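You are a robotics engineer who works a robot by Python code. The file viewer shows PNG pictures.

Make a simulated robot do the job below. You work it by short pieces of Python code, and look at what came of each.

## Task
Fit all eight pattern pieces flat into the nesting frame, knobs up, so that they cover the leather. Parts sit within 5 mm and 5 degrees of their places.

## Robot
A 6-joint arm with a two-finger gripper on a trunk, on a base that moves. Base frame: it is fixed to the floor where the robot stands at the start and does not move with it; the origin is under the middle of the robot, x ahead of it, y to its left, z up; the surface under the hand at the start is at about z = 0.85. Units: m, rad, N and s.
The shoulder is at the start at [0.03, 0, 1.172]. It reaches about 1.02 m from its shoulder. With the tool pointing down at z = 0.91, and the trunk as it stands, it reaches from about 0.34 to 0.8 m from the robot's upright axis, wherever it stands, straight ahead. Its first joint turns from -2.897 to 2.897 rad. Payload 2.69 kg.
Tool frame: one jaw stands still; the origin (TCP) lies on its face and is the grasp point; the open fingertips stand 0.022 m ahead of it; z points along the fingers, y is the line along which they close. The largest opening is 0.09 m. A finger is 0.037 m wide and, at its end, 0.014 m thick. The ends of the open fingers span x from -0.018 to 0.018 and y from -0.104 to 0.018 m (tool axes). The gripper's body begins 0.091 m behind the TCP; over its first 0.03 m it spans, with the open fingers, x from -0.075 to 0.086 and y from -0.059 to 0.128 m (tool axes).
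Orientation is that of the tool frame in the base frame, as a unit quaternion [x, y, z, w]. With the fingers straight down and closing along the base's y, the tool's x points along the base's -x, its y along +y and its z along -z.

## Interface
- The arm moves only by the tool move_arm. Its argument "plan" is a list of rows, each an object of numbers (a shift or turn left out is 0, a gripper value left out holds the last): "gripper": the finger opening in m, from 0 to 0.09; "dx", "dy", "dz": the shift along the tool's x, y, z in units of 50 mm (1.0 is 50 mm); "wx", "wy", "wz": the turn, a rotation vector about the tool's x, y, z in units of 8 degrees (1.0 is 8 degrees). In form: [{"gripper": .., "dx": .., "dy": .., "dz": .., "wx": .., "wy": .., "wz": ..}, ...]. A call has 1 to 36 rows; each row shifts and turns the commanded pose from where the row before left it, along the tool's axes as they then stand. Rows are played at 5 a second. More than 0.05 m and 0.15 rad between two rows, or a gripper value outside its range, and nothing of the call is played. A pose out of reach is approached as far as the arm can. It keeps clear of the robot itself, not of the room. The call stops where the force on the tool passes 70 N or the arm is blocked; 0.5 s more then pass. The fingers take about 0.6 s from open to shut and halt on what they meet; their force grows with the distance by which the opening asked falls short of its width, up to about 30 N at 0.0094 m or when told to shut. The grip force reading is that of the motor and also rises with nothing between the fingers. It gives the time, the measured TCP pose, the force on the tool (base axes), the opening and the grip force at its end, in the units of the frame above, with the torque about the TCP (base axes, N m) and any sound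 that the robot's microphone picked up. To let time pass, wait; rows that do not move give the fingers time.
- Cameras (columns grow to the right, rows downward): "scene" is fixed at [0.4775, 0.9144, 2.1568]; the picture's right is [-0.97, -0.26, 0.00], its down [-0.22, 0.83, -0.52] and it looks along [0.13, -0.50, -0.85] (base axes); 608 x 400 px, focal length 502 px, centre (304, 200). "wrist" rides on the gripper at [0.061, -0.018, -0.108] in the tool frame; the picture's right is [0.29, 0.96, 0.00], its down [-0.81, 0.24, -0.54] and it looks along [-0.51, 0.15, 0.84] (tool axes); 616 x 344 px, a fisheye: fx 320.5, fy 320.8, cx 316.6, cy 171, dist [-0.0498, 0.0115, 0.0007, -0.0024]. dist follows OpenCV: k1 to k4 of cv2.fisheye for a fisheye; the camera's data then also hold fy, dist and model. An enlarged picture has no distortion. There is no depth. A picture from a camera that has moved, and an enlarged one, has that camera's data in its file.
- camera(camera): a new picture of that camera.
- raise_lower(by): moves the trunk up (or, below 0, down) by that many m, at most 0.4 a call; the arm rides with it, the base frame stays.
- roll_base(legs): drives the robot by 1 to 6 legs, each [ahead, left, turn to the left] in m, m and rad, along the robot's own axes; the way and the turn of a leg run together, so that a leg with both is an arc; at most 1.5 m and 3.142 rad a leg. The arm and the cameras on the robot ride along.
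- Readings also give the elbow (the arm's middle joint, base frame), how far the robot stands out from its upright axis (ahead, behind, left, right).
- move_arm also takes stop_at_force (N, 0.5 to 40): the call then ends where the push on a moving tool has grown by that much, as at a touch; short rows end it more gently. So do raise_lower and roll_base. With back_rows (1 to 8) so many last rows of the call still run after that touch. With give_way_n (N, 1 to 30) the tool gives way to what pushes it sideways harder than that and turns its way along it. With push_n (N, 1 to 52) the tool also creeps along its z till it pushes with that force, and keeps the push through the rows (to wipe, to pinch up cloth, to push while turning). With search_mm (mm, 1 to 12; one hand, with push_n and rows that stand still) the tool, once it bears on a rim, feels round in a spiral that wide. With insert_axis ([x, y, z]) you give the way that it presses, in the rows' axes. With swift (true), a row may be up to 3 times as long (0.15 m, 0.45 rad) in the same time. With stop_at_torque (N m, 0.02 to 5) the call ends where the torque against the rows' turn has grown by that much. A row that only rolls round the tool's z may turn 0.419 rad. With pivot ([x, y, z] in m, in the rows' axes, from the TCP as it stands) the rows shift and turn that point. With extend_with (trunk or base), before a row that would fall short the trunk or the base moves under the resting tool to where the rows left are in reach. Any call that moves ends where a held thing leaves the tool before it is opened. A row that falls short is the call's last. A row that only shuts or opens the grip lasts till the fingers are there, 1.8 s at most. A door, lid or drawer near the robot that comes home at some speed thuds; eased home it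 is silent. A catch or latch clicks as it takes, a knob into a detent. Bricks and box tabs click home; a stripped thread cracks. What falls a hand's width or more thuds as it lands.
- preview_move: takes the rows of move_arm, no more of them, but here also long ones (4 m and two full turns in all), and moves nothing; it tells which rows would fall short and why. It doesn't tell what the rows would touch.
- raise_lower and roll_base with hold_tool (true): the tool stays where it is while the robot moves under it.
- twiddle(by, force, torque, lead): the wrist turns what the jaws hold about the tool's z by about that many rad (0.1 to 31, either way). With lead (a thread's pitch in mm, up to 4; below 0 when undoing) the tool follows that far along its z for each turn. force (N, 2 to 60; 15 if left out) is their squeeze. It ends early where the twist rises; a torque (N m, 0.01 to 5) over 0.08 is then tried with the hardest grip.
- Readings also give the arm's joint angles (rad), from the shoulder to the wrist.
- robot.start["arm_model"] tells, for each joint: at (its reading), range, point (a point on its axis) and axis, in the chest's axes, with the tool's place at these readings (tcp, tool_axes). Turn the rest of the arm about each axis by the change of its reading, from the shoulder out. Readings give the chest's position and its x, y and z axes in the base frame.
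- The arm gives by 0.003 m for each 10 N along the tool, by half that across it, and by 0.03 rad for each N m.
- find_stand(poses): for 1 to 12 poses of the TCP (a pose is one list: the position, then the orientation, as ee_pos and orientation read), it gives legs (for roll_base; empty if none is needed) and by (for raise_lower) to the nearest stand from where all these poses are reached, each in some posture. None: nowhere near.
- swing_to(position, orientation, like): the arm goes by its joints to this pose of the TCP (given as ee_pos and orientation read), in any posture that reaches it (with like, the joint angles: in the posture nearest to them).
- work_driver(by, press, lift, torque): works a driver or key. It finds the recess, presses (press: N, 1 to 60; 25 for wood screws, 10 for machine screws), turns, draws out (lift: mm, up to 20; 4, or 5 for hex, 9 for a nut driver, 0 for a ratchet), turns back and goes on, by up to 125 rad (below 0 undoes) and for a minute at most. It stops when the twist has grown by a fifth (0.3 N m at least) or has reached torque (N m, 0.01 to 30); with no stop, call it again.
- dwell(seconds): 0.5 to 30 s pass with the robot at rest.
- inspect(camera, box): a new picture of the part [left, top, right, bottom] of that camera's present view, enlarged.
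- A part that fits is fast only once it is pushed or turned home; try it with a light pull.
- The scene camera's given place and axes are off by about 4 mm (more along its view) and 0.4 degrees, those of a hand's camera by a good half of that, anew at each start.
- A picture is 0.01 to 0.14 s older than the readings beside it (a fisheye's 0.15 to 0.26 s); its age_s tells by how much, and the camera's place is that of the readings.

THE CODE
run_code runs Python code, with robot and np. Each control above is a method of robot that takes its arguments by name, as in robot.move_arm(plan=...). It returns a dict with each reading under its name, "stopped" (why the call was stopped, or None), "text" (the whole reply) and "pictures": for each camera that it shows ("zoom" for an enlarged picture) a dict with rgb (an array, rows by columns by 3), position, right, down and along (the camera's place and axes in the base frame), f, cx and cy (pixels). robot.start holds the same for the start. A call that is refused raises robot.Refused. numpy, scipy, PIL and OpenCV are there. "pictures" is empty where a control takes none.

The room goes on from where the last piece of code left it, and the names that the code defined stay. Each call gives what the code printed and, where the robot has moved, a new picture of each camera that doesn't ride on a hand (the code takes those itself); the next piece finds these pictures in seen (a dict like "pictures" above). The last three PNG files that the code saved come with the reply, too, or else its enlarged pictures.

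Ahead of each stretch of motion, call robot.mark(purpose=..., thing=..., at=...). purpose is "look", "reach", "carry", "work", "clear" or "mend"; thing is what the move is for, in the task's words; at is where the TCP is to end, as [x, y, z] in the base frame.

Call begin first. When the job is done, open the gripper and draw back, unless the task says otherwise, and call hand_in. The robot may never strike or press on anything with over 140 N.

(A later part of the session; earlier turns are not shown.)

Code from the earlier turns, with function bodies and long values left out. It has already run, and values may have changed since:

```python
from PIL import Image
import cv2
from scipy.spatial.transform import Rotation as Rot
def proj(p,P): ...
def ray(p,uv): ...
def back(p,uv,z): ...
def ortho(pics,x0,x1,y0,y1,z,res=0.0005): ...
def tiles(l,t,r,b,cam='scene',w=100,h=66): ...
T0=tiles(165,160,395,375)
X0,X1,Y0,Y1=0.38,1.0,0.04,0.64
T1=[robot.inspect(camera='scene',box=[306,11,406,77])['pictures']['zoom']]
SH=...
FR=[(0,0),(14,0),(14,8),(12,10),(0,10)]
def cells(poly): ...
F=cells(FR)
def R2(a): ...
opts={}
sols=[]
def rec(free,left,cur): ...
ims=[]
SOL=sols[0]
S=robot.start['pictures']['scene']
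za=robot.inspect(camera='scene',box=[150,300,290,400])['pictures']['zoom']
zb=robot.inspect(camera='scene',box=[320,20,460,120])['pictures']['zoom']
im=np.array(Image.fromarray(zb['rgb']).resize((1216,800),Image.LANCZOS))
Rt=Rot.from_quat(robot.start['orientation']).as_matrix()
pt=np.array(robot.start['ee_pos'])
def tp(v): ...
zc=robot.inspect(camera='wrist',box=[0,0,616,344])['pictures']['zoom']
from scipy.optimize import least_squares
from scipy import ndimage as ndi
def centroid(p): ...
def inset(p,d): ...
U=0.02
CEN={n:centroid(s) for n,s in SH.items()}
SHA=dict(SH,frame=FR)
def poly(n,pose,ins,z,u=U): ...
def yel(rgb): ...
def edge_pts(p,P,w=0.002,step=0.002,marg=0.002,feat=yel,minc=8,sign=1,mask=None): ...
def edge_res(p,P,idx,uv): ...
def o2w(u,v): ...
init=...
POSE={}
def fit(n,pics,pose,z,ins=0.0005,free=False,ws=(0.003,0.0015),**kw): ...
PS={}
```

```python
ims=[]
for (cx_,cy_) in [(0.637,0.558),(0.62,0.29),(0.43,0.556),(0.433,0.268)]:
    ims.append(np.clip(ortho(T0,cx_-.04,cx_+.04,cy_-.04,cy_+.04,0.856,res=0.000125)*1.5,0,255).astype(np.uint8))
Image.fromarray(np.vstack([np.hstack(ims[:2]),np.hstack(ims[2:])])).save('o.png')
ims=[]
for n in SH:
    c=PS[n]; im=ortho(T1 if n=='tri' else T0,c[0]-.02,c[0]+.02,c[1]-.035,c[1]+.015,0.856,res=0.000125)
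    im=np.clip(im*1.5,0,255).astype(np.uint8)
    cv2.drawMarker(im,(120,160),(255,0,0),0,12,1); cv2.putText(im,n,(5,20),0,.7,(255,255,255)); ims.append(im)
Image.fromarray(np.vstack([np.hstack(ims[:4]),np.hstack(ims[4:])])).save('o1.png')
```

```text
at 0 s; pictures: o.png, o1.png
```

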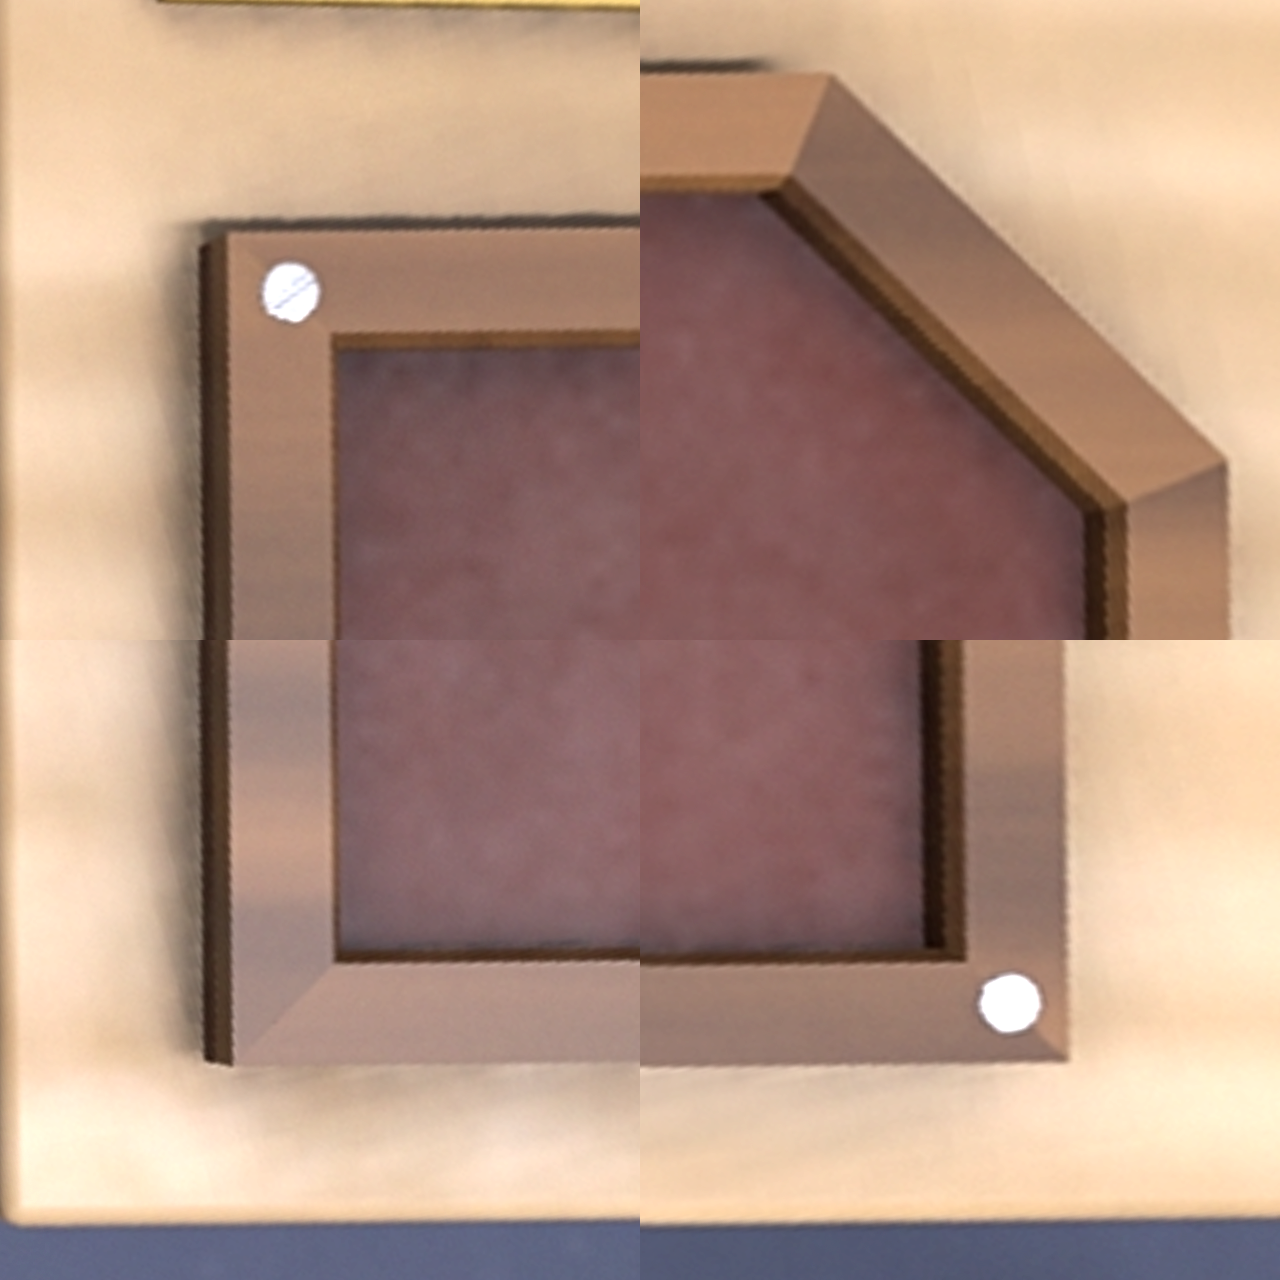

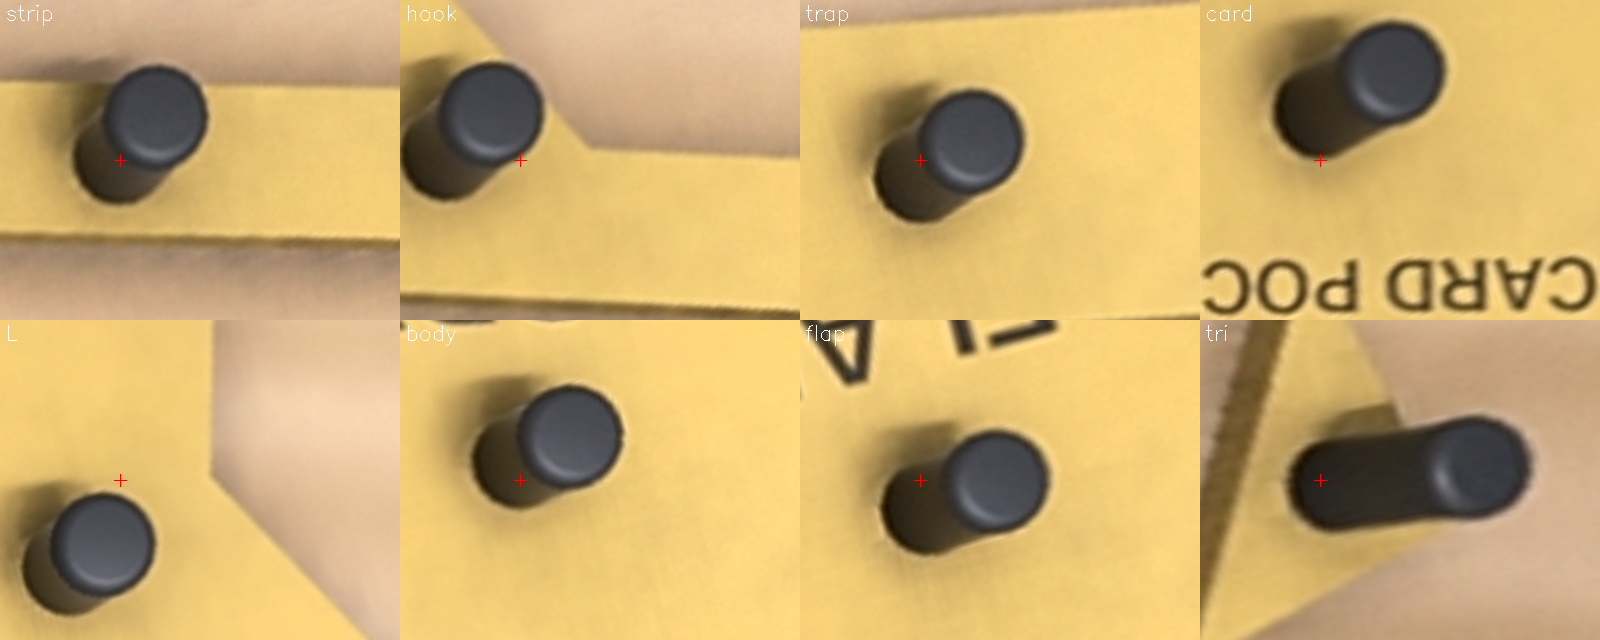

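```python
KP={'strip':(119,159),'hook':(48,153),'trap':(121,177),'card':(121,111),'L':(69,249),'body':(120,141),'flap':(128,188),'tri':(134,164)}
KN={}
for n,(a,b) in KP.items():
    d=np.array([-(b-160),-(a-120)])*0.000125
    KN[n]=R2(PS[n][2]-np.pi/2).T@d
    print(n,PS[n][:2]+d,(KN[n]+CEN[n]*U)*1000)
W0=[robot.inspect(camera='wrist',box=b)['pictures']['zoom'] for b in ([250,80,430,260],[0,40,170,210],[410,60,616,330])]
for i,z in enumerate(W0):
    print({a:b for a,b in z.items() if a!='rgb'},z['rgb'].shape)
Image.fromarray(np.hstack([np.clip(z['rgb']*1.6,0,255).astype(np.uint8) for z in W0[:2]])).save('z0.png')
Image.fromarray(W0[2]['rgb']).save('z1.png')
AM=robot.start['arm_model']
def fk(q):
    Rm=np.eye(3); t=np.zeros(3); pts=[]
    for i in range(7):
        ax=np.array(AM['axis'][i]); p=np.array(AM['point'][i]); pts.append(Rm@p+t)
        if not ax.any(): continue
        Ri=Rot.from_rotvec(ax/np.linalg.norm(ax)*(q[i]-AM['at'][i])).as_matrix()
        t=t+Rm@(p-Ri@p); Rm=Rm@Ri
    return Rm@np.array(AM['tcp'])+t,Rm@np.array(AM['tool_axes']).T,pts
RD=np.diag([-1.,1,-1])
def ori(psi,lean=0):
    return Rot.from_euler('z',psi,degrees=True).as_matrix()@RD@Rot.from_euler('y',-lean,degrees=True).as_matrix()
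print(ori(0,15)[:,2])
def ik(p,Rm,base,q0=None,cz=1.1697):
    q0=np.array(AM['at'] if q0 is None else q0); pc=np.array(p)-[base[0]+.003,base[1],cz]
    def f(q):
        a,B,_=fk(q); return np.r_[a-pc,0.3*Rot.from_matrix(B@Rm.T).as_rotvec()]
    s=least_squares(f,q0); return s.x,np.linalg.norm(s.fun)
FP=np.array([0.534,0.413,np.radians(0.62)])
def target(n,FP,off=(0,0)):
    r,dx,dy=SOL[n]; c=(R2(r*np.pi/2)@CEN[n]+[dx,dy]-CEN['frame'])*U+np.array(off)/1000
    return np.r_[FP[:2]+R2(FP[2]-np.pi/2)@c,FP[2]+r*np.pi/2]
def knob(n,pose): return pose[:2]+R2(pose[2]-np.pi/2)@KN[n]
for n,a,b,l in [('flap',100,-94,0),('body',-90,87,0),('hook',25,118,15),('card',40,-140,12),('trap',60,-123,0),('L',0,-88,0),('strip',25,117,15)]:
    for k,ps in((knob(n,PS[n]),a),(knob(n,target(n,FP)),b)):
        q0=np.array(AM['at']);q0[6]=-np.radians(ps)
        print(n,k,*ik(np.r_[k,0.882],ori(ps,l),(0.09,0.34),q0))
```

```text
strip [0.9019 0.5312] [49.8728 10.1228]
hook [0.8991 0.4386] [22.0808 18.2466]
trap [0.8432 0.3792] [79.9839 20.0936]
card [0.8831 0.1519] [70.1992 46.268 ]
L [0.7244 0.5551] [21.9559 48.0315]
body [0.7344 0.3723] [80.1336 60.1973]
flap [0.7539 0.1936] [60.078  52.0018]
tri [ 0.6598 -0.5575] [12.0567 12.0361]
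{'position': array([ 0.4533, -0.0805,  1.2104]), 'right': array([-0.2887,  0.9574,  0.0005]), 'down': array([0.8086, 0.2435, 0.5357]), 'along': array([ 0.5127,  0.1551, -0.8444]), 'f': 1010.8, 'cx': 223.6, 'cy': 311.4, 'age_s': 0.245} (616, 616, 3)
{'position': array([ 0.4533, -0.0805,  1.2104]), 'right': array([-0.2887,  0.9574,  0.0005]), 'down': array([0.8086, 0.2435, 0.5357]), 'along': array([ 0.5127,  0.1551, -0.8444]), 'f': 261.9, 'cx': 561.4, 'cy': 561.4, 'age_s': 0.245} (616, 616, 3)
{'position': array([ 0.4533, -0.0805,  1.2104]), 'right': array([-0.2887,  0.9574,  0.0005]), 'down': array([0.8086, 0.2435, 0.5357]), 'along': array([ 0.5127,  0.1551, -0.8444]), 'f': 400.1, 'cx': -109.5, 'cy': 237.0, 'age_s': 0.245} (616, 616, 3)
[ 0.2588  0.     -0.9659]
flap [0.7539 0.1936] [ 0.2275  0.9921  0.      1.3783 -0.0004  0.774  -1.9724] 5.3846852547518303e-08
flap [0.5829 0.3336] [0.0146 0.7027 0.     2.0739 0.0007 0.3678 1.6254] 9.917406050820412e-08
body [0.7344 0.3723] [-0.052   0.9243 -0.      1.5318  0.0007  0.6881  1.6224] 8.27373766888965e-08
body [0.5731 0.4736] [-0.2861  0.7136 -0.      2.0441  0.0027  0.3864 -1.2348] 8.090048380599086e-09
hook [0.8991 0.4386] [-0.0996  1.1959  0.      0.955   0.1266  0.7496 -0.4187] 3.423256253056947e-08
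hook [0.4574 0.2904] [ 0.2775  0.6406  0.      2.3189  0.4842  0.4113 -2.8033] 1.6665955270268874e-07
card [0.8831 0.1519] [ 0.2949  1.3109  0.      0.6997  0.2044  1.0275 -1.0895] 4.7711154193918855e-08
card [0.4885 0.3427] [-0.0838  0.6568 -0.      2.2408 -0.2874  0.4345  2.7996] 3.211117706411034e-08
trap [0.8432 0.3792] [-0.0538  1.1744  0.      0.9776  0.0005  0.9924 -0.9936] 8.834857725510052e-08
trap [0.4537 0.4321] [-0.2684  0.5904  0.      2.422   0.0074  0.1317  2.4079] 1.989316483245551e-07
L [0.7244 0.5551] [-0.3415  0.9735 -0.      1.4196  0.0017  0.751   0.3404] 1.2174373763333146e-07
L [0.4913 0.4845] [-0.3704  0.634  -0.      2.2711  0.0052  0.239   1.9014] 2.388558493808589e-07
strip [0.9019 0.5312] [-0.2232  1.2579 -0.      0.821   0.0768  0.8105 -0.2587] 1.3856593323008868e-08
strip [0.4825 0.5426] [-0.3611  0.673  -0.      2.2114  0.7535  0.3873 -2.4   ] 8.544846485411654e-08
at 0 s; pictures: z0.png, z1.png
```

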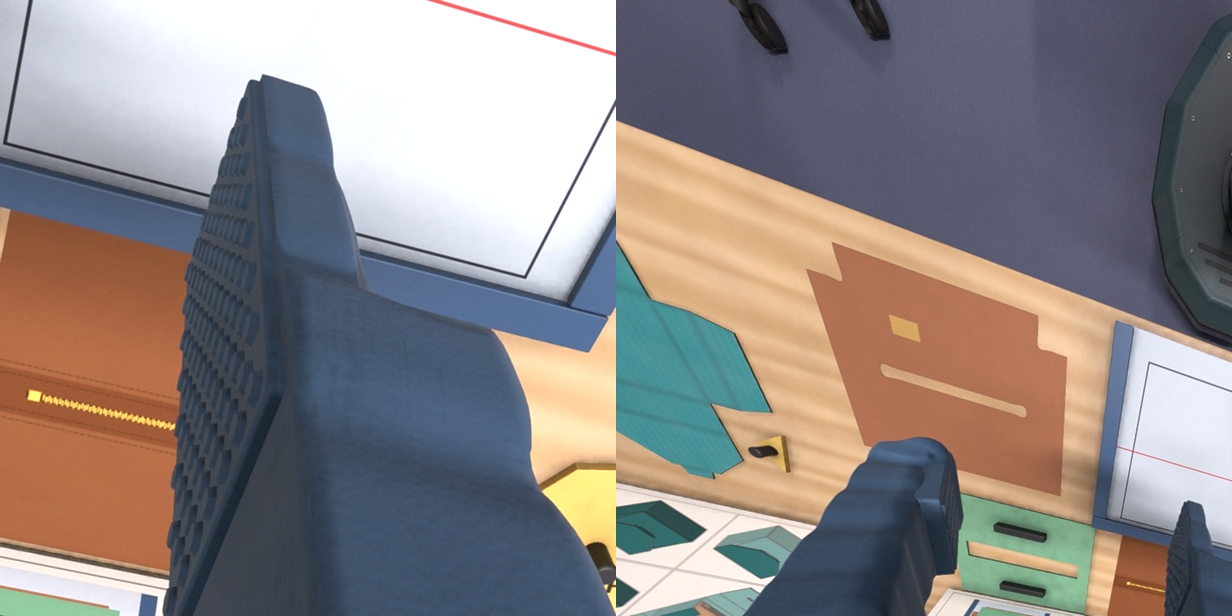

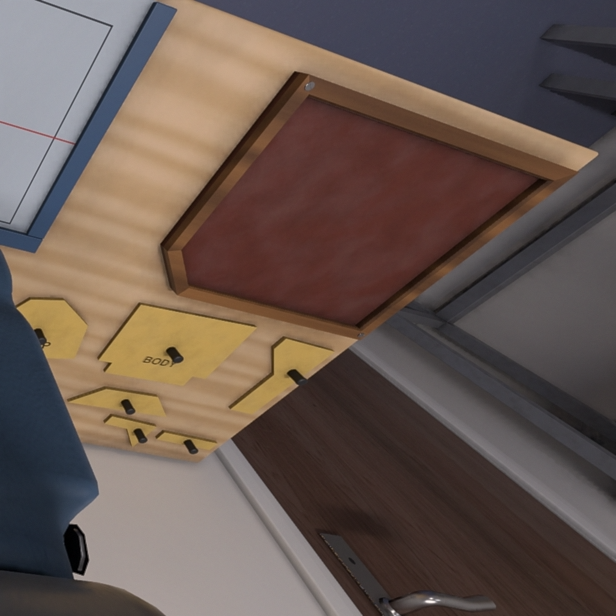

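```python
for n,k in dict(strip=(50,10),hook=(22,18),trap=(80,20),card=(70,46),L=(22,48),body=(80,60),flap=(60,52),tri=(12,12)).items(): KN[n]=np.array(k)/1000-CEN[n]*U
from scipy.interpolate import PchipInterpolator
ST={}
def upd(r,show=True):
    ST['r']=r; ST['p']=np.array(r['ee_pos']); ST['R']=Rot.from_quat(r['orientation']).as_matrix()
    if show: print('t',r['t'],'stop',r['stopped'],'p',ST['p'],'psi/lean/roll',angs(ST['R']).round(2),'F',r['ft_force'],'gap',r['finger_gap'],r['gripper_force'],r.get('sound',''))
    return r
def angs(Rm):
    e=Rot.from_matrix(RD.T@Rm).as_euler('ZXY',degrees=True); return np.array([-e[0],-e[2],e[1]])
def rows_from(poses,p0,R0,grips=None):
    rows=[]
    for i,(p,Rm) in enumerate(poses):
        d=R0.T@(p-p0)/0.05; w=np.degrees(Rot.from_matrix(R0.T@Rm).as_rotvec())/8
        row=dict(zip(['dx','dy','dz','wx','wy','wz'],map(float,np.r_[d,w])))
        if grips is not None and grips[i] is not None: row['gripper']=float(grips[i])
        rows.append(row); p0,R0=p,Rm
    return rows
def path(wps,vmax=0.04,wmax=8.0):
    """wps: list of [x,y,z,psi,lean]; smooth path with eased ends"""
    w=np.array(wps,float)
    def cost(d): return np.maximum(np.linalg.norm(d[:,:3],axis=1)/vmax,np.hypot(d[:,3],d[:,4])/wmax)
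    s=np.r_[0,np.cumsum(np.sqrt(cost(np.diff(w,axis=0))+1e-6))]
    D=PchipInterpolator(s,w)(np.linspace(0,s[-1],800)); c=np.r_[0,np.cumsum(cost(np.diff(D,axis=0)))]
    n=2
    while True:
        v=np.minimum(1,np.minimum(np.arange(n)+1,n-np.arange(n))*0.36-0.06)
        if v.sum()>=c[-1]: break
        n+=1
    t=np.cumsum(v)/v.sum()*c[-1]
    return np.array([np.interp(t,c,D[:,j]) for j in range(5)]).T
def here(): a=angs(ST['R']); return np.r_[ST['p'],a[0],a[1]]
def go(wps,grip=None,preview=False,vmax=0.04,**kw):
    Q=path([here()]+list(wps),vmax=vmax); poses=[(q[:3],ori(q[3],q[4])) for q in Q]
    rows=rows_from(poses,ST['p'],ST['R'],[grip]*len(poses))
    if preview: print(len(rows),robot.preview_move(plan=rows)['text']); return
    return upd(robot.move_arm(plan=rows,**kw))
def tcp_for(k,psi,lean,ztip,gap=0.0):
    """TCP such that the knob axis at k passes 0.016 ahead of the TCP, gap off the fixed jaw; ztip = height of the tip's middle"""
    Rm=ori(psi,lean); p=np.r_[k,0]-Rm@np.array([0,-0.006-gap,0.016]); p[2]=ztip-(Rm@[0,0,0.022])[2]; return p
upd(robot.start)
kt=knob('tri',PS['tri'])
robot.mark(purpose='reach',thing='triangle pattern piece',at=list(map(float,tcp_for(kt,-35,0,0.860))))
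r=upd(robot.roll_base(legs=[[0.09,-0.10,0]])); print(r['text'])
g=np.r_[tcp_for(kt,-35,0,0.925,0.004),-35,0]
go([g],preview=True)
```

```text
t 0.0 stop None p [ 0.5136 -0.0636  1.1024] psi/lean/roll [ 0.   -0.11  0.  ] F [0.2, -0.9, 0.2] gap 0.0901 0.1 
t 1.6 stop None p [ 0.6029 -0.1623  1.1006] psi/lean/roll [-0.11 -0.11 -0.11] F [0.1, -0.2, 0.8] gap 0.0901 0.1 
t: 1.6
ee_pos: [0.6029, -0.1623, 1.1006]
orientation: [0.001, 1.0, 0.001, -0.001]
ft_force: [0.1, -0.2, 0.8]
wrist_torque: [0.02, -0.01, -0.01]
finger_gap: 0.0901
gripper_force: 0.1
joint angles: [0.131, 0.325, 0.0, 1.92, 0.0, 0.899, -0.131]
elbow: [0.2808, -0.1182, 1.5417]
trunk travel left (down, up): [-0.24, 0.3]
robot x, y, heading: [0.0902, -0.0938, -0.005]
stands out: [0.6, 0.27, 0.27, 0.27]
chest position: [0.0936, -0.0988, 1.1704]
chest axes: [[1.0, -0.002, -0.0029], [0.002, 1.0, 0.0005], [0.0029, -0.0005, 1.0]]
13 every row is in reach
at 2 s; pictures: scene
```

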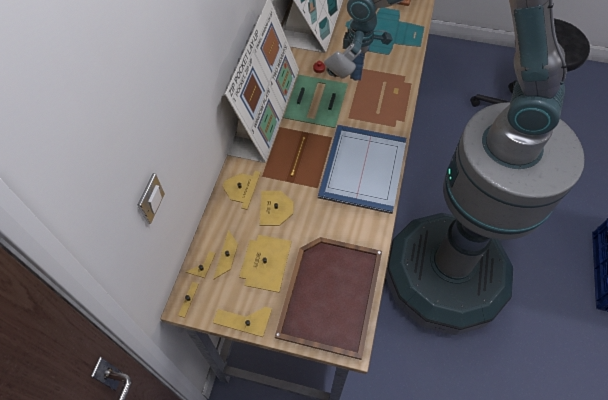

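```python
def wzoom(P,pad=12):
    """enlarged wrist picture covering world points P"""
    w=robot.camera(camera='wrist')['pictures']['wrist']; uv=proj(w,np.array(P))
    b=[max(0,int(uv[:,0].min()-pad)),max(0,int(uv[:,1].min()-pad)),min(616,int(uv[:,0].max()+pad)),min(344,int(uv[:,1].max()+pad))]
    if b[2]-b[0]<8 or b[3]-b[1]<8: return w,None
    return w,robot.inspect(camera='wrist',box=b)['pictures']['zoom']
wA,zA=wzoom(poly('tri',PS['tri'],0,0.854),25)
g=np.r_[tcp_for(kt,-20,0,0.905,0.004),-20,0]
go([[0.645,-0.45,1.03,-14,0],g],grip=0.03)
wB,zB=wzoom(poly('tri',PS['tri'],0,0.854),30)
Image.fromarray(wB['rgb']).resize((1232,688),Image.LANCZOS).save('w.png')
Image.fromarray(np.hstack([z['rgb'] for z in (zA,zB) if z is not None])).save('z0.png')
print(g)
```

```text
t 5.0 stop None p [ 0.6615 -0.5493  0.9264] psi/lean/roll [-19.81  -0.23   0.04] F [0.6, 0.1, 0.7] gap 0.0302 0.0 
[  0.6632  -0.5481   0.927  -20.       0.    ]
at 5 s; pictures: scene, w.png, z0.png
```

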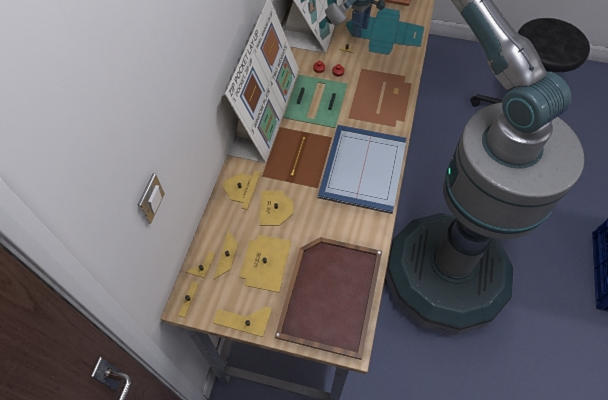

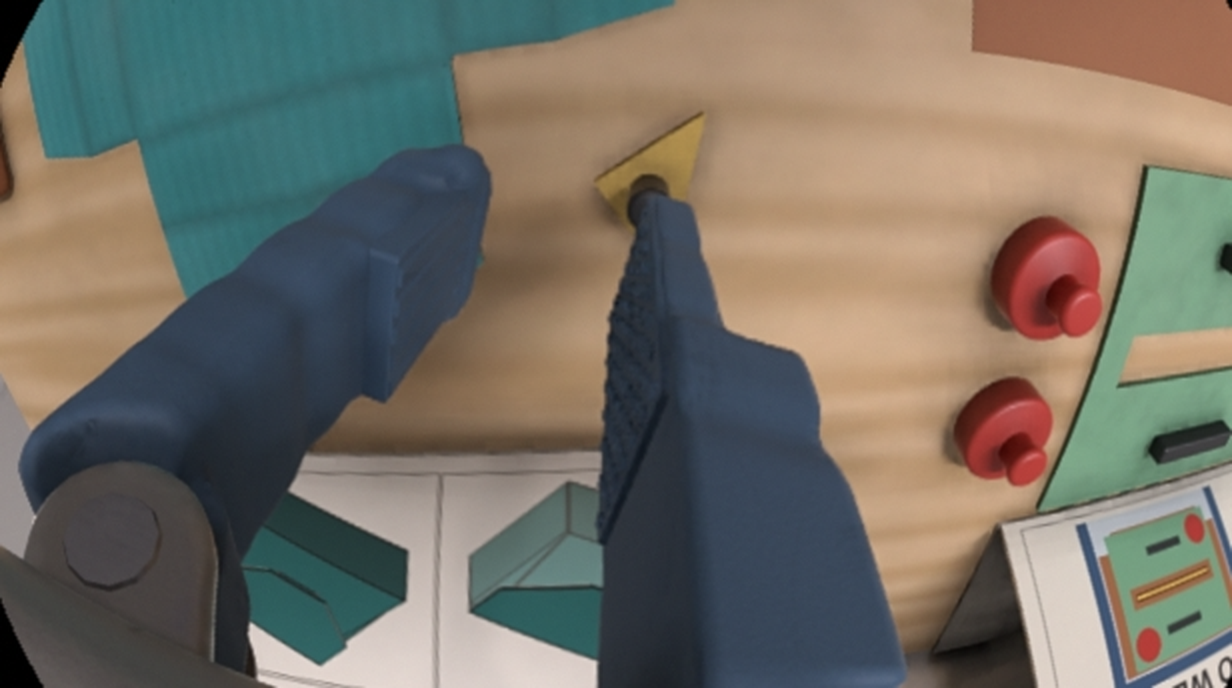

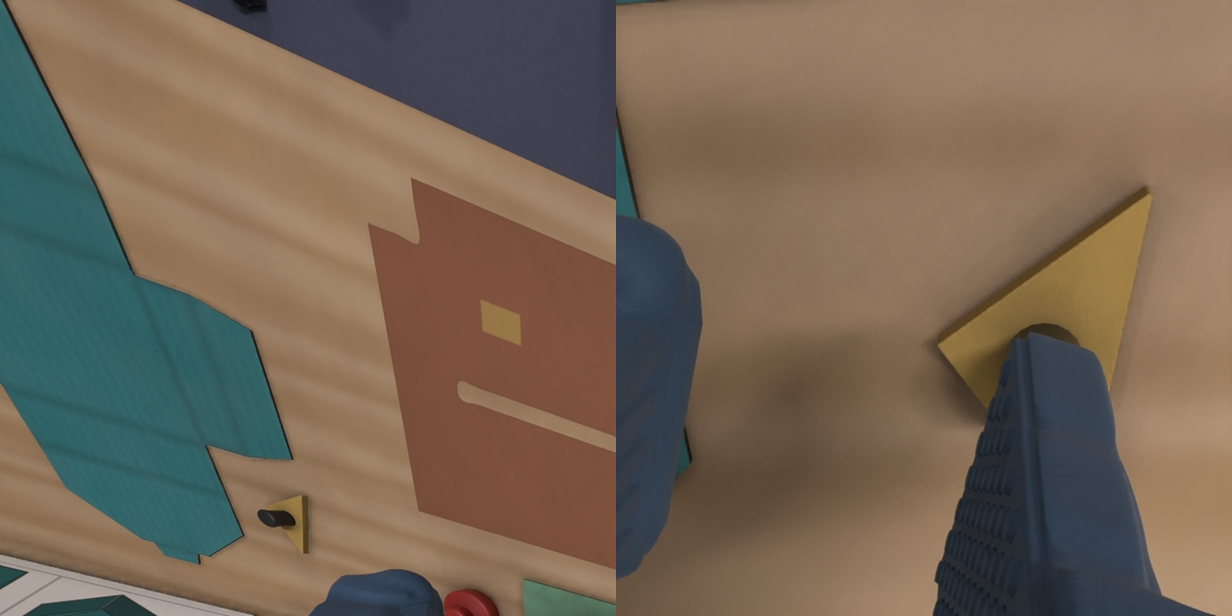

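```python
wB,zB=wzoom(poly('tri',PS['tri'],0,0.854),30)
r=robot.camera(camera='wrist'); print(r['text'])
WB=[robot.inspect(camera='wrist',box=b)['pictures']['zoom'] for b in ([10,0,330,150],[420,0,616,170],[430,60,616,280])]
T2=tiles(280,0,425,130)
box=(0.40,0.80,-0.80,-0.15)
a=ortho(T2,*box,0.851);b=ortho([zA],*box,0.851);c=ortho(WB,*box,0.851)
Image.fromarray(a).save('a.png');Image.fromarray(b).save('b.png');Image.fromarray(c).save('c.png')
for z in (0.850,0.854,0.858):
    print(z,[fit('tri',[p],PS['tri'],z,ins=0.0004,ws=(0.008,0.004,0.0015),mask=lambda i,o:o[2]<o[0])[0][:3] for p in (T1[0],zA,zB)])
```

```text
taken
0.85 [array([ 0.6611, -0.5623,  2.0706]), array([ 0.6561, -0.5567,  2.0748]), array([ 0.6617, -0.551 ,  2.0696])]
Traceback (most recent call last):
  File "code12", line 10, in <module>
    print(z,[fit('tri',[p],PS['tri'],z,ins=0.0004,ws=(0.008,0.004,0.0015),mask=lambda i,o:o[2]<o[0])[0][:3] for p in (T1[0],zA,zB)])
             ~~~^^^^^^^^^^^^^^^^^^^^^^^^^^^^^^^^^^^^^^^^^^^^^^^^^^^^^^^^^^^^^^^^^^^^^^^^^^^^^^^^^^^^
  File "code7", line 72, in fit
    s=least_squares(f,x[:nf],loss='cauchy',f_scale=0.2,x_scale=[1e-3,1e-3,1e-2,1e-3,1e-4][:nf]); x[:nf]=s.x
  File "code7", line 71, in f
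    y=np.r_[y,x[nf:]]; P=poly(n,y[:3],y[3],z,y[4]); return np.concatenate([edge_res(p,P,i,uv) for p,i,uv in obs])*1000
                                                           ~~~~~~~~~~~~~~^^^^^^^^^^^^^^^^^^^^^^^^^^^^^^^^^^^^^^^^
ValueError: need at least one array to concatenate
at 5 s; pictures: a.png, b.png, c.png
```

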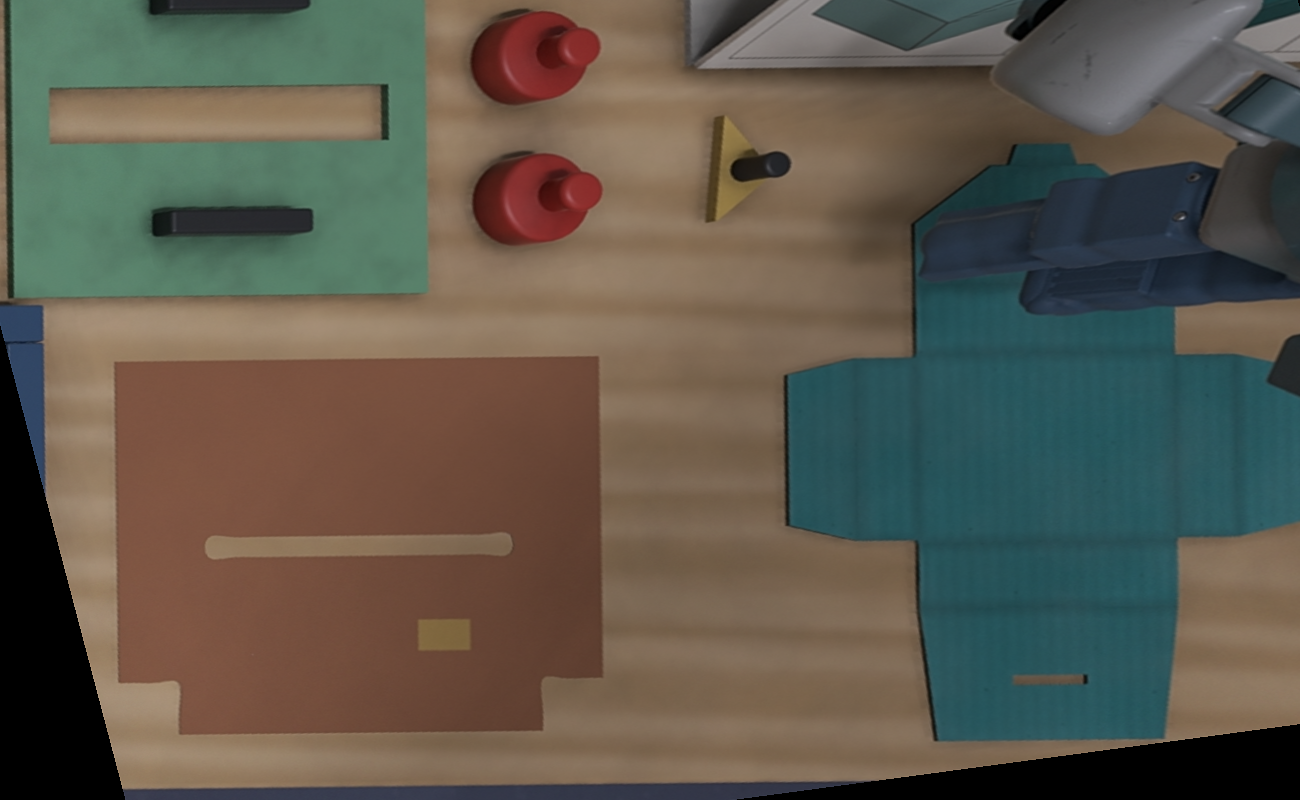

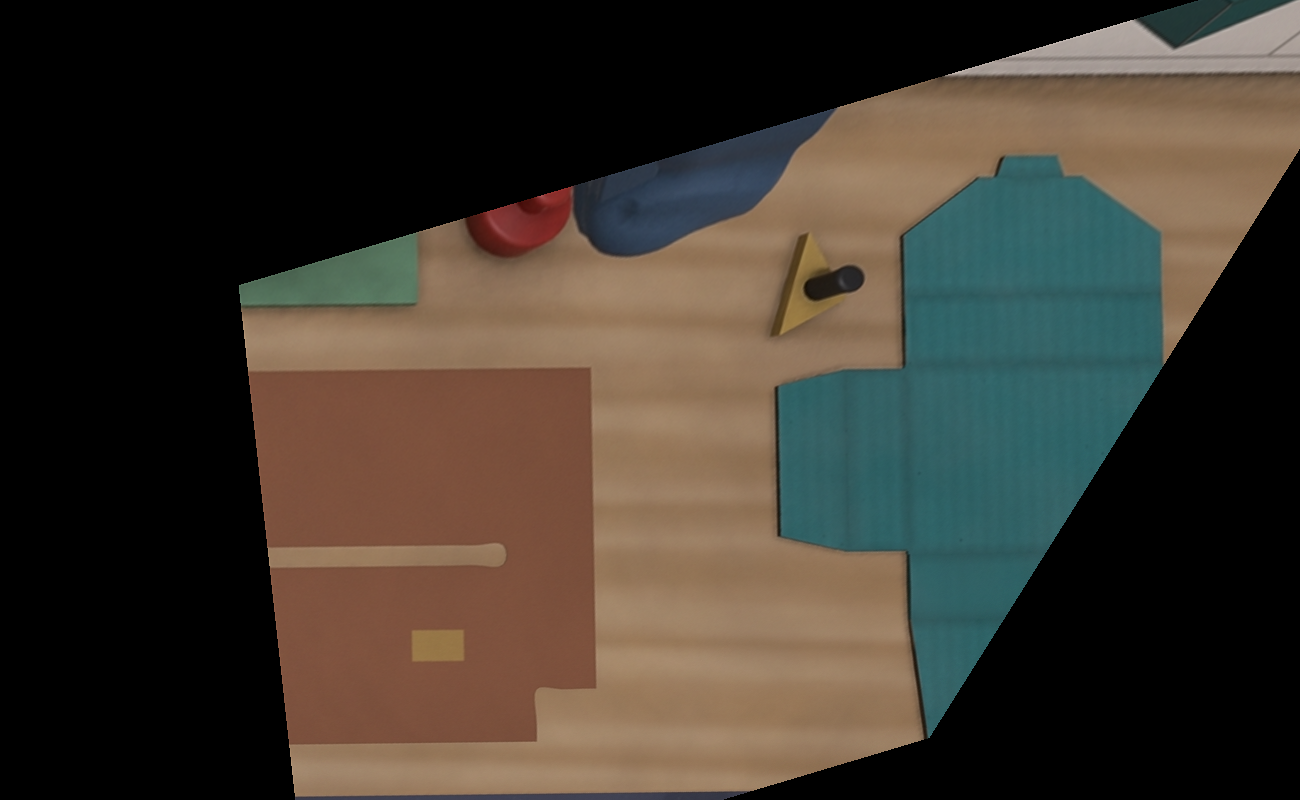

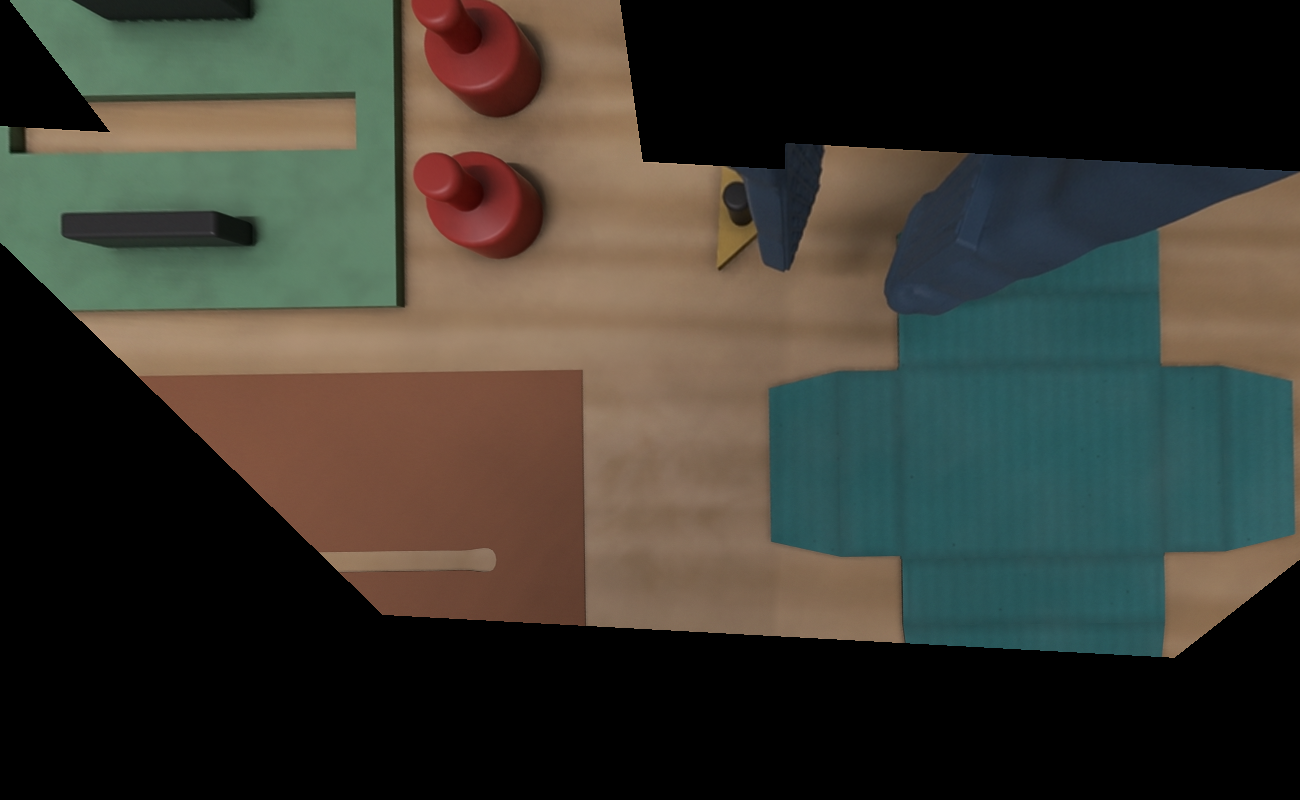

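```python
r=robot.camera(camera='wrist'); w=r['pictures']['wrist']; print({k:v for k,v in r.items() if k!='pictures'},w['age_s'])
Image.fromarray(w['rgb']).resize((1232,688),Image.LANCZOS).save('w.png')
T3=[robot.inspect(camera='scene',box=[306,11,406,77])['pictures']['zoom']]
Image.fromarray(T3[0]['rgb']).resize((1216,800),Image.LANCZOS).save('z0.png')
```

```text
{'stopped': None, 'text': 'taken', 'taken': ''} 0.24
at 5 s; pictures: w.png, z0.png
```

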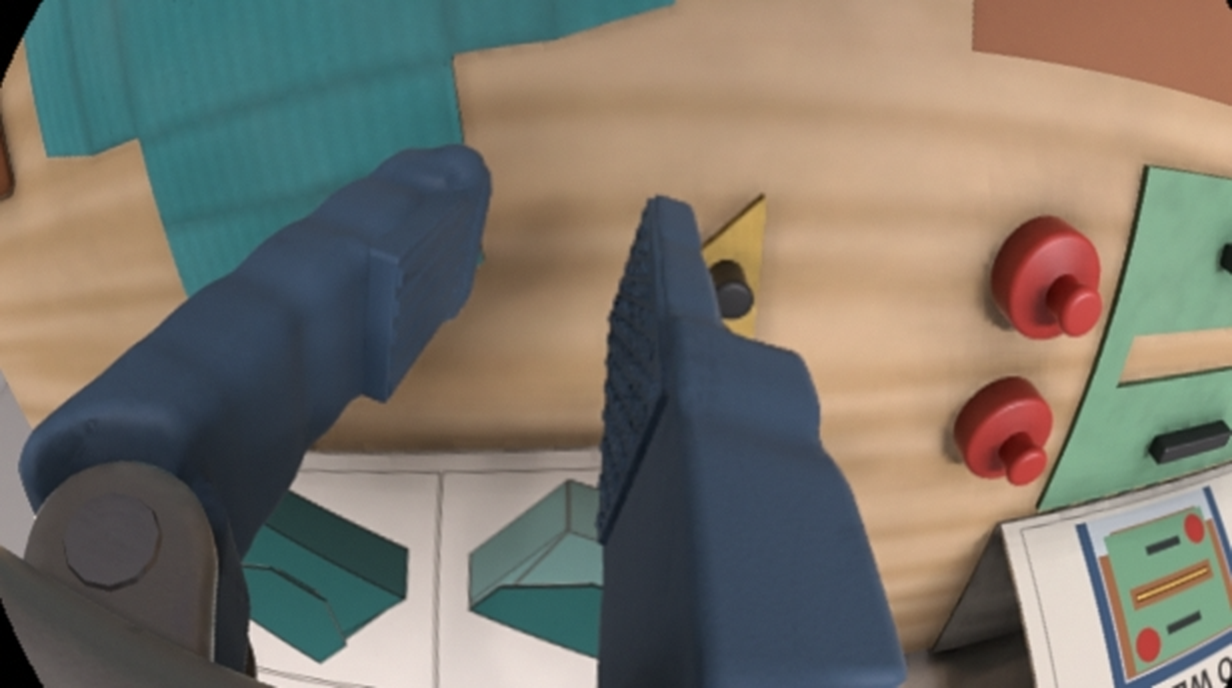

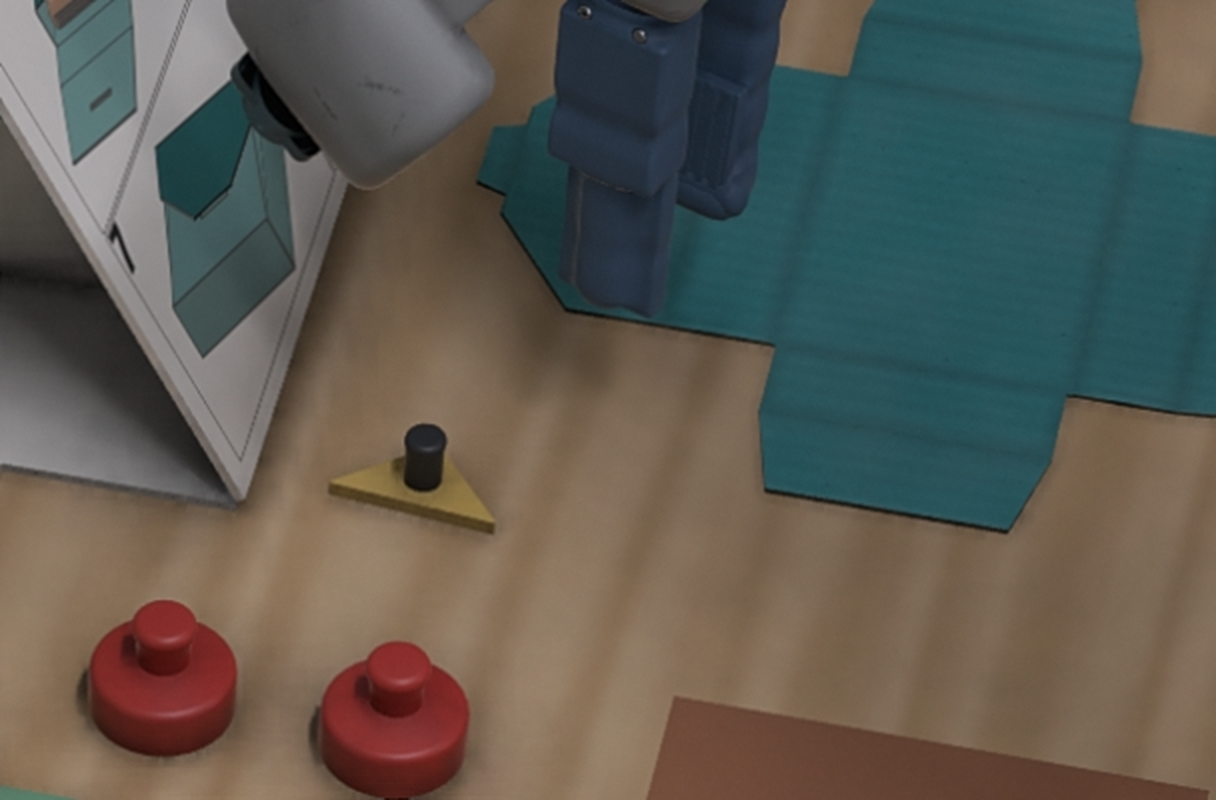

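```python
import time
time.sleep(0.3)
w=robot.camera(camera='wrist')['pictures']['wrist']; Image.fromarray(w['rgb']).save('w.png')
WB=[robot.inspect(camera='wrist',box=b)['pictures']['zoom'] for b in ([10,0,330,150],[420,0,616,170],[430,60,616,280])]
def corr(p,c,d=None):
    q=dict(p); A=np.c_[p['right'],p['down'],p['along']]
    u_,_,v_=np.linalg.svd(A); A=u_@v_
    pos=p['position']+A@c[:3]; A=A@Rot.from_rotvec(c[3:6]).as_matrix()
    if d is not None:
        Rd=Rot.from_rotvec(d[3:]).as_matrix(); t=pos+A[:,2]*0.125; pos=t+Rd@(pos-t)+d[:3]; A=Rd@A
    q.update(position=pos,right=A[:,0],down=A[:,1],along=A[:,2]); return q
def grn(rgb): r=rgb.astype(np.float32); return r[...,1]-r[...,0]
def dark(rgb): return -rgb[...,1].astype(np.float32)
def a2w(l): return np.array([[0.80-v*0.0005,-0.15-u*0.0005] for u,v in l])
GEN={'brown':(a2w([(115,363),(118,683),(179,682),(180,735),(543,730),(542,678),(603,677),(599,356)]),0.0005,dark,lambda i,o:i[0]>i[1]*1.35 and o[0]>o[2]*1.2 and o[1]>i[1]+15),
 'sq':(a2w([(418,620),(418,650),(471,650),(471,619)]),0.0007,yel,lambda i,o:o[0]>o[2]*1.2),
 'teal':(a2w([(788,375),(790,526),(856,541),(919,540),(920,608),(938,741),(1165,738),(1179,605),(1178,538),(1238,537),(1305,521),(1303,369),(1236,354),(1175,355),(1173,222),(1095,164),(993,165),(914,225),(916,358),(854,359)]),0.0015,grn,lambda i,o:i[1]>i[0]*1.5 and i[1]>i[2]*0.88 and o[0]>o[2])}
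ymask=lambda i,o:(i[0]+i[1])/2>i[2]*1.6 and o[2]<o[0]*1.02
VIEWS=[('s',T0+T2),('w',W0[1:]),('w',[zA]),('w',WB)]
CS=np.zeros(6);CW=np.zeros(6);ZT=0.85;DV=np.zeros((len(VIEWS),6))
names7=[n for n in SH if n!='tri']
OB={n:PS[n].copy() for n in names7}; OB.update({n:GEN[n][0].ravel().copy() for n in GEN})
def opoly(n,x,zt):
    if n in GEN: v=x.reshape(-1,2); return np.c_[v,np.full(len(v),zt+GEN[n][1])]
    return poly(n,x,0.0004,zt+0.004)
def find(n,P,pics,ws,step=0.004):
    """edge observations after a rigid pre-alignment"""
    feat,mask=(GEN[n][2],GEN[n][3]) if n in GEN else (yel,ymask); P=P.copy()
    for w in ws:
        obs=[]
        for j,p in enumerate(pics):
            e=edge_pts(p,P,w=w,step=step,marg=0.004,feat=feat,mask=mask)
            if len(e)>3: obs.append((j,np.array([a[0] for a in e]),np.array([a[1] for a in e])))
        if not obs: return []
        c=P.mean(0)
        def T(y): Q=P.copy(); Q[:,:2]=(P-c)[:,:2]@R2(y[2]/100).T*(1+y[3]/100)+c[:2]+y[:2]/1000; return Q
        s=least_squares(lambda y:np.r_[np.concatenate([edge_res(pics[j],T(y),i,uv) for j,i,uv in obs])*1000,y*[.01,.01,.3,.3]],np.zeros(4),loss='soft_l1',f_scale=0.3)
        P=T(s.x)
    return obs
OBS=[]
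for vi,(k,pics) in enumerate(VIEWS):
    for n in OB:
        for j,i,uv in find(n,opoly(n,OB[n],ZT+(0.001 if k=='s' else 0)),pics,(0.003,0.002) if k=='s' else (0.012,0.005,0.003)):
            OBS.append((vi,j,n,i,uv))
print([(o[0],o[2],len(o[3])) for o in OBS if o[0]>0])
def BA():
    global CS,CW,ZT,DV
    keys=list(OB); x0=np.concatenate([CS,CW,[ZT],DV.ravel()]+[OB[n] for n in keys]); nv=DV.size
    def un(x):
        o={};k=13+nv
        for n in keys: o[n]=x[k:k+len(OB[n])]; k+=len(OB[n])
        return x[:6],x[6:12],x[12],x[13:13+nv].reshape(-1,6),o
    def f(x,raw=False):
        cs,cw,zt,dv,o=un(x); Ps={n:opoly(n,o[n],zt) for n in keys}; cache={}; out=[]
        for vi,j,n,i,uv in OBS:
            if (vi,j) not in cache: p=VIEWS[vi][1][j]; cache[vi,j]=corr(p,cs) if VIEWS[vi][0]=='s' else corr(p,cw,dv[vi])
            e=edge_res(cache[vi,j],Ps[n],i,uv)*1000
            out.append(e if raw else np.sign(e)*np.sqrt(np.log1p((e/0.3)**2))*0.3/0.6)
        if raw: return out
        return np.concatenate(out+[cs/[.004,.004,.008,.006,.006,.006],cw/[.002,.002,.003,.004,.004,.004],[(zt-0.85)/0.005],(dv/[.0003,.0003,.0003,.001,.001,.001]).ravel(),(x[13+nv:]-x0[13+nv:])/0.1])
    s=least_squares(f,x0,x_scale=1e-3,max_nfev=40); CS,CW,ZT,DV,o=un(s.x); OB.update(o)
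    sd=np.sqrt(np.diag(np.linalg.inv(s.jac.T@s.jac)))
    print('CS',CS*1000,'\nCW',CW*1000,'+-',sd[6:12]*1000,'\nZT',ZT,sd[12],'\nDV',DV*1000)
    e=f(s.x,True); print([(vi,round(float(np.median(np.abs(np.concatenate([a for a,o_ in zip(e,OBS) if o_[0]==vi])))),3)) for vi in sorted({o_[0] for o_ in OBS})])
BA()
```

```text
[(1, 'strip', 45), (1, 'hook', 52), (1, 'trap', 76), (1, 'L', 92), (1, 'body', 130), (1, 'flap', 46), (1, 'brown', 177), (1, 'sq', 14), (1, 'teal', 86), (2, 'brown', 121), (2, 'sq', 14), (2, 'teal', 117), (3, 'brown', 85), (3, 'brown', 17), (3, 'teal', 107), (3, 'teal', 19)]
CS [-4.5113 -0.9163  1.3618 -2.5897  1.9597  2.8186] 
CW [ 0.3062  2.725   4.1946 -2.2108 -3.8237  4.0424] +- [1.5236 1.4433 2.0227 0.8235 0.9778 1.2279] 
ZT 0.8504803251774409 0.0021845872842272108 
DV [[ 0.     -0.      0.     -0.     -0.     -0.    ]
 [-0.1014 -0.6879 -0.4422  0.3366  0.6729 -0.9199]
 [ 0.0367  0.9813  0.5183 -1.1452 -1.1237  0.9239]
 [ 0.0394 -0.2975 -0.0786  0.8373  0.1047 -0.3493]]
[(0, 0.043), (1, 0.107), (2, 0.125), (3, 0.055)]
at 5 s; pictures: w.png
```

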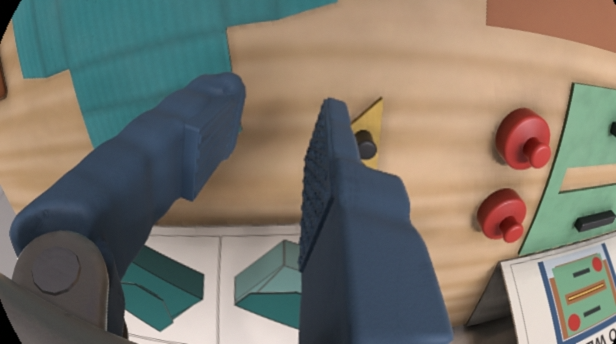

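```python
w0=robot.start['pictures']['wrist']; R0_=ori(0,-0.1)
MA=R0_.T@np.c_[w0['right'],w0['down'],w0['along']]; u_,_,v_=np.linalg.svd(MA); MA=u_@v_
MP=R0_.T@(w0['position']-robot.start['ee_pos']); print(MP,MA)
def toolpose(w):
    Rm=np.c_[w['right'],w['down'],w['along']]@MA.T; u_,_,v_=np.linalg.svd(Rm); Rm=u_@v_
    return w['position']-Rm@MP,Rm
for w_,e in((zA,[0.6029,-0.1623,1.1006]),(w,ST['p'])): p_,R_=toolpose(w_); print(p_-e,angs(R_))
pt,Rt=toolpose(w)
def intool(p,pt,Rt):
    q=dict(p); q.update(position=Rt.T@(p['position']-pt),right=Rt.T@p['right'],down=Rt.T@p['down'],along=Rt.T@p['along']); return q
zf=robot.inspect(camera='wrist',box=[180,50,380,220])['pictures']['zoom']
zs=robot.inspect(camera='scene',box=[340,8,385,42])['pictures']['zoom']
ims=[]
for p in (intool(corr(zf,CW),pt,Rt),intool(corr(zs,CS),pt,Rt)):
    im=np.clip(cv2.resize(p['rgb'],None,fx=2,fy=2,interpolation=cv2.INTER_CUBIC)*1.6,0,255).astype(np.uint8)
    for y,c in((0,(255,0,0)),(0.008,(0,255,0))):
        q=proj(p,np.array([[.013,y,-.02],[.013,y,.022],[0,y,.022],[0,y,0],[0,y,.022],[-.013,y,.022],[-.013,y,-.02]]))*2
        cv2.polylines(im,[q.round().astype(np.int32)],False,c,1)
    ims.append(im)
Image.fromarray(ims[0]).save('z0.png');Image.fromarray(ims[1]).save('z1.png')
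x,m,k,_=fit('tri',[corr(T3[0],CS)],np.array([0.709,-0.510,np.radians(130)]),ZT+0.004,ins=0.0004,ws=(0.008,0.004,0.0015),mask=ymask); print(x,np.degrees(x[2]),m,k)
```

```text
[ 0.0605 -0.0169 -0.1079] [[ 0.2887 -0.8076 -0.5142]
 [ 0.9574  0.2435  0.1551]
 [-0.     -0.5371  0.8435]]
[-0.0012 -0.0018  0.0004] [-0.2161 -0.2534 -0.036 ]
[ 0.0005 -0.0015  0.0005] [-19.9114  -0.2281   0.0164]
[ 0.7124 -0.5084  2.2677  0.0004  0.02  ] 129.92752378534598 0.08359880082158418 52
at 5 s; pictures: z0.png, z1.png
```

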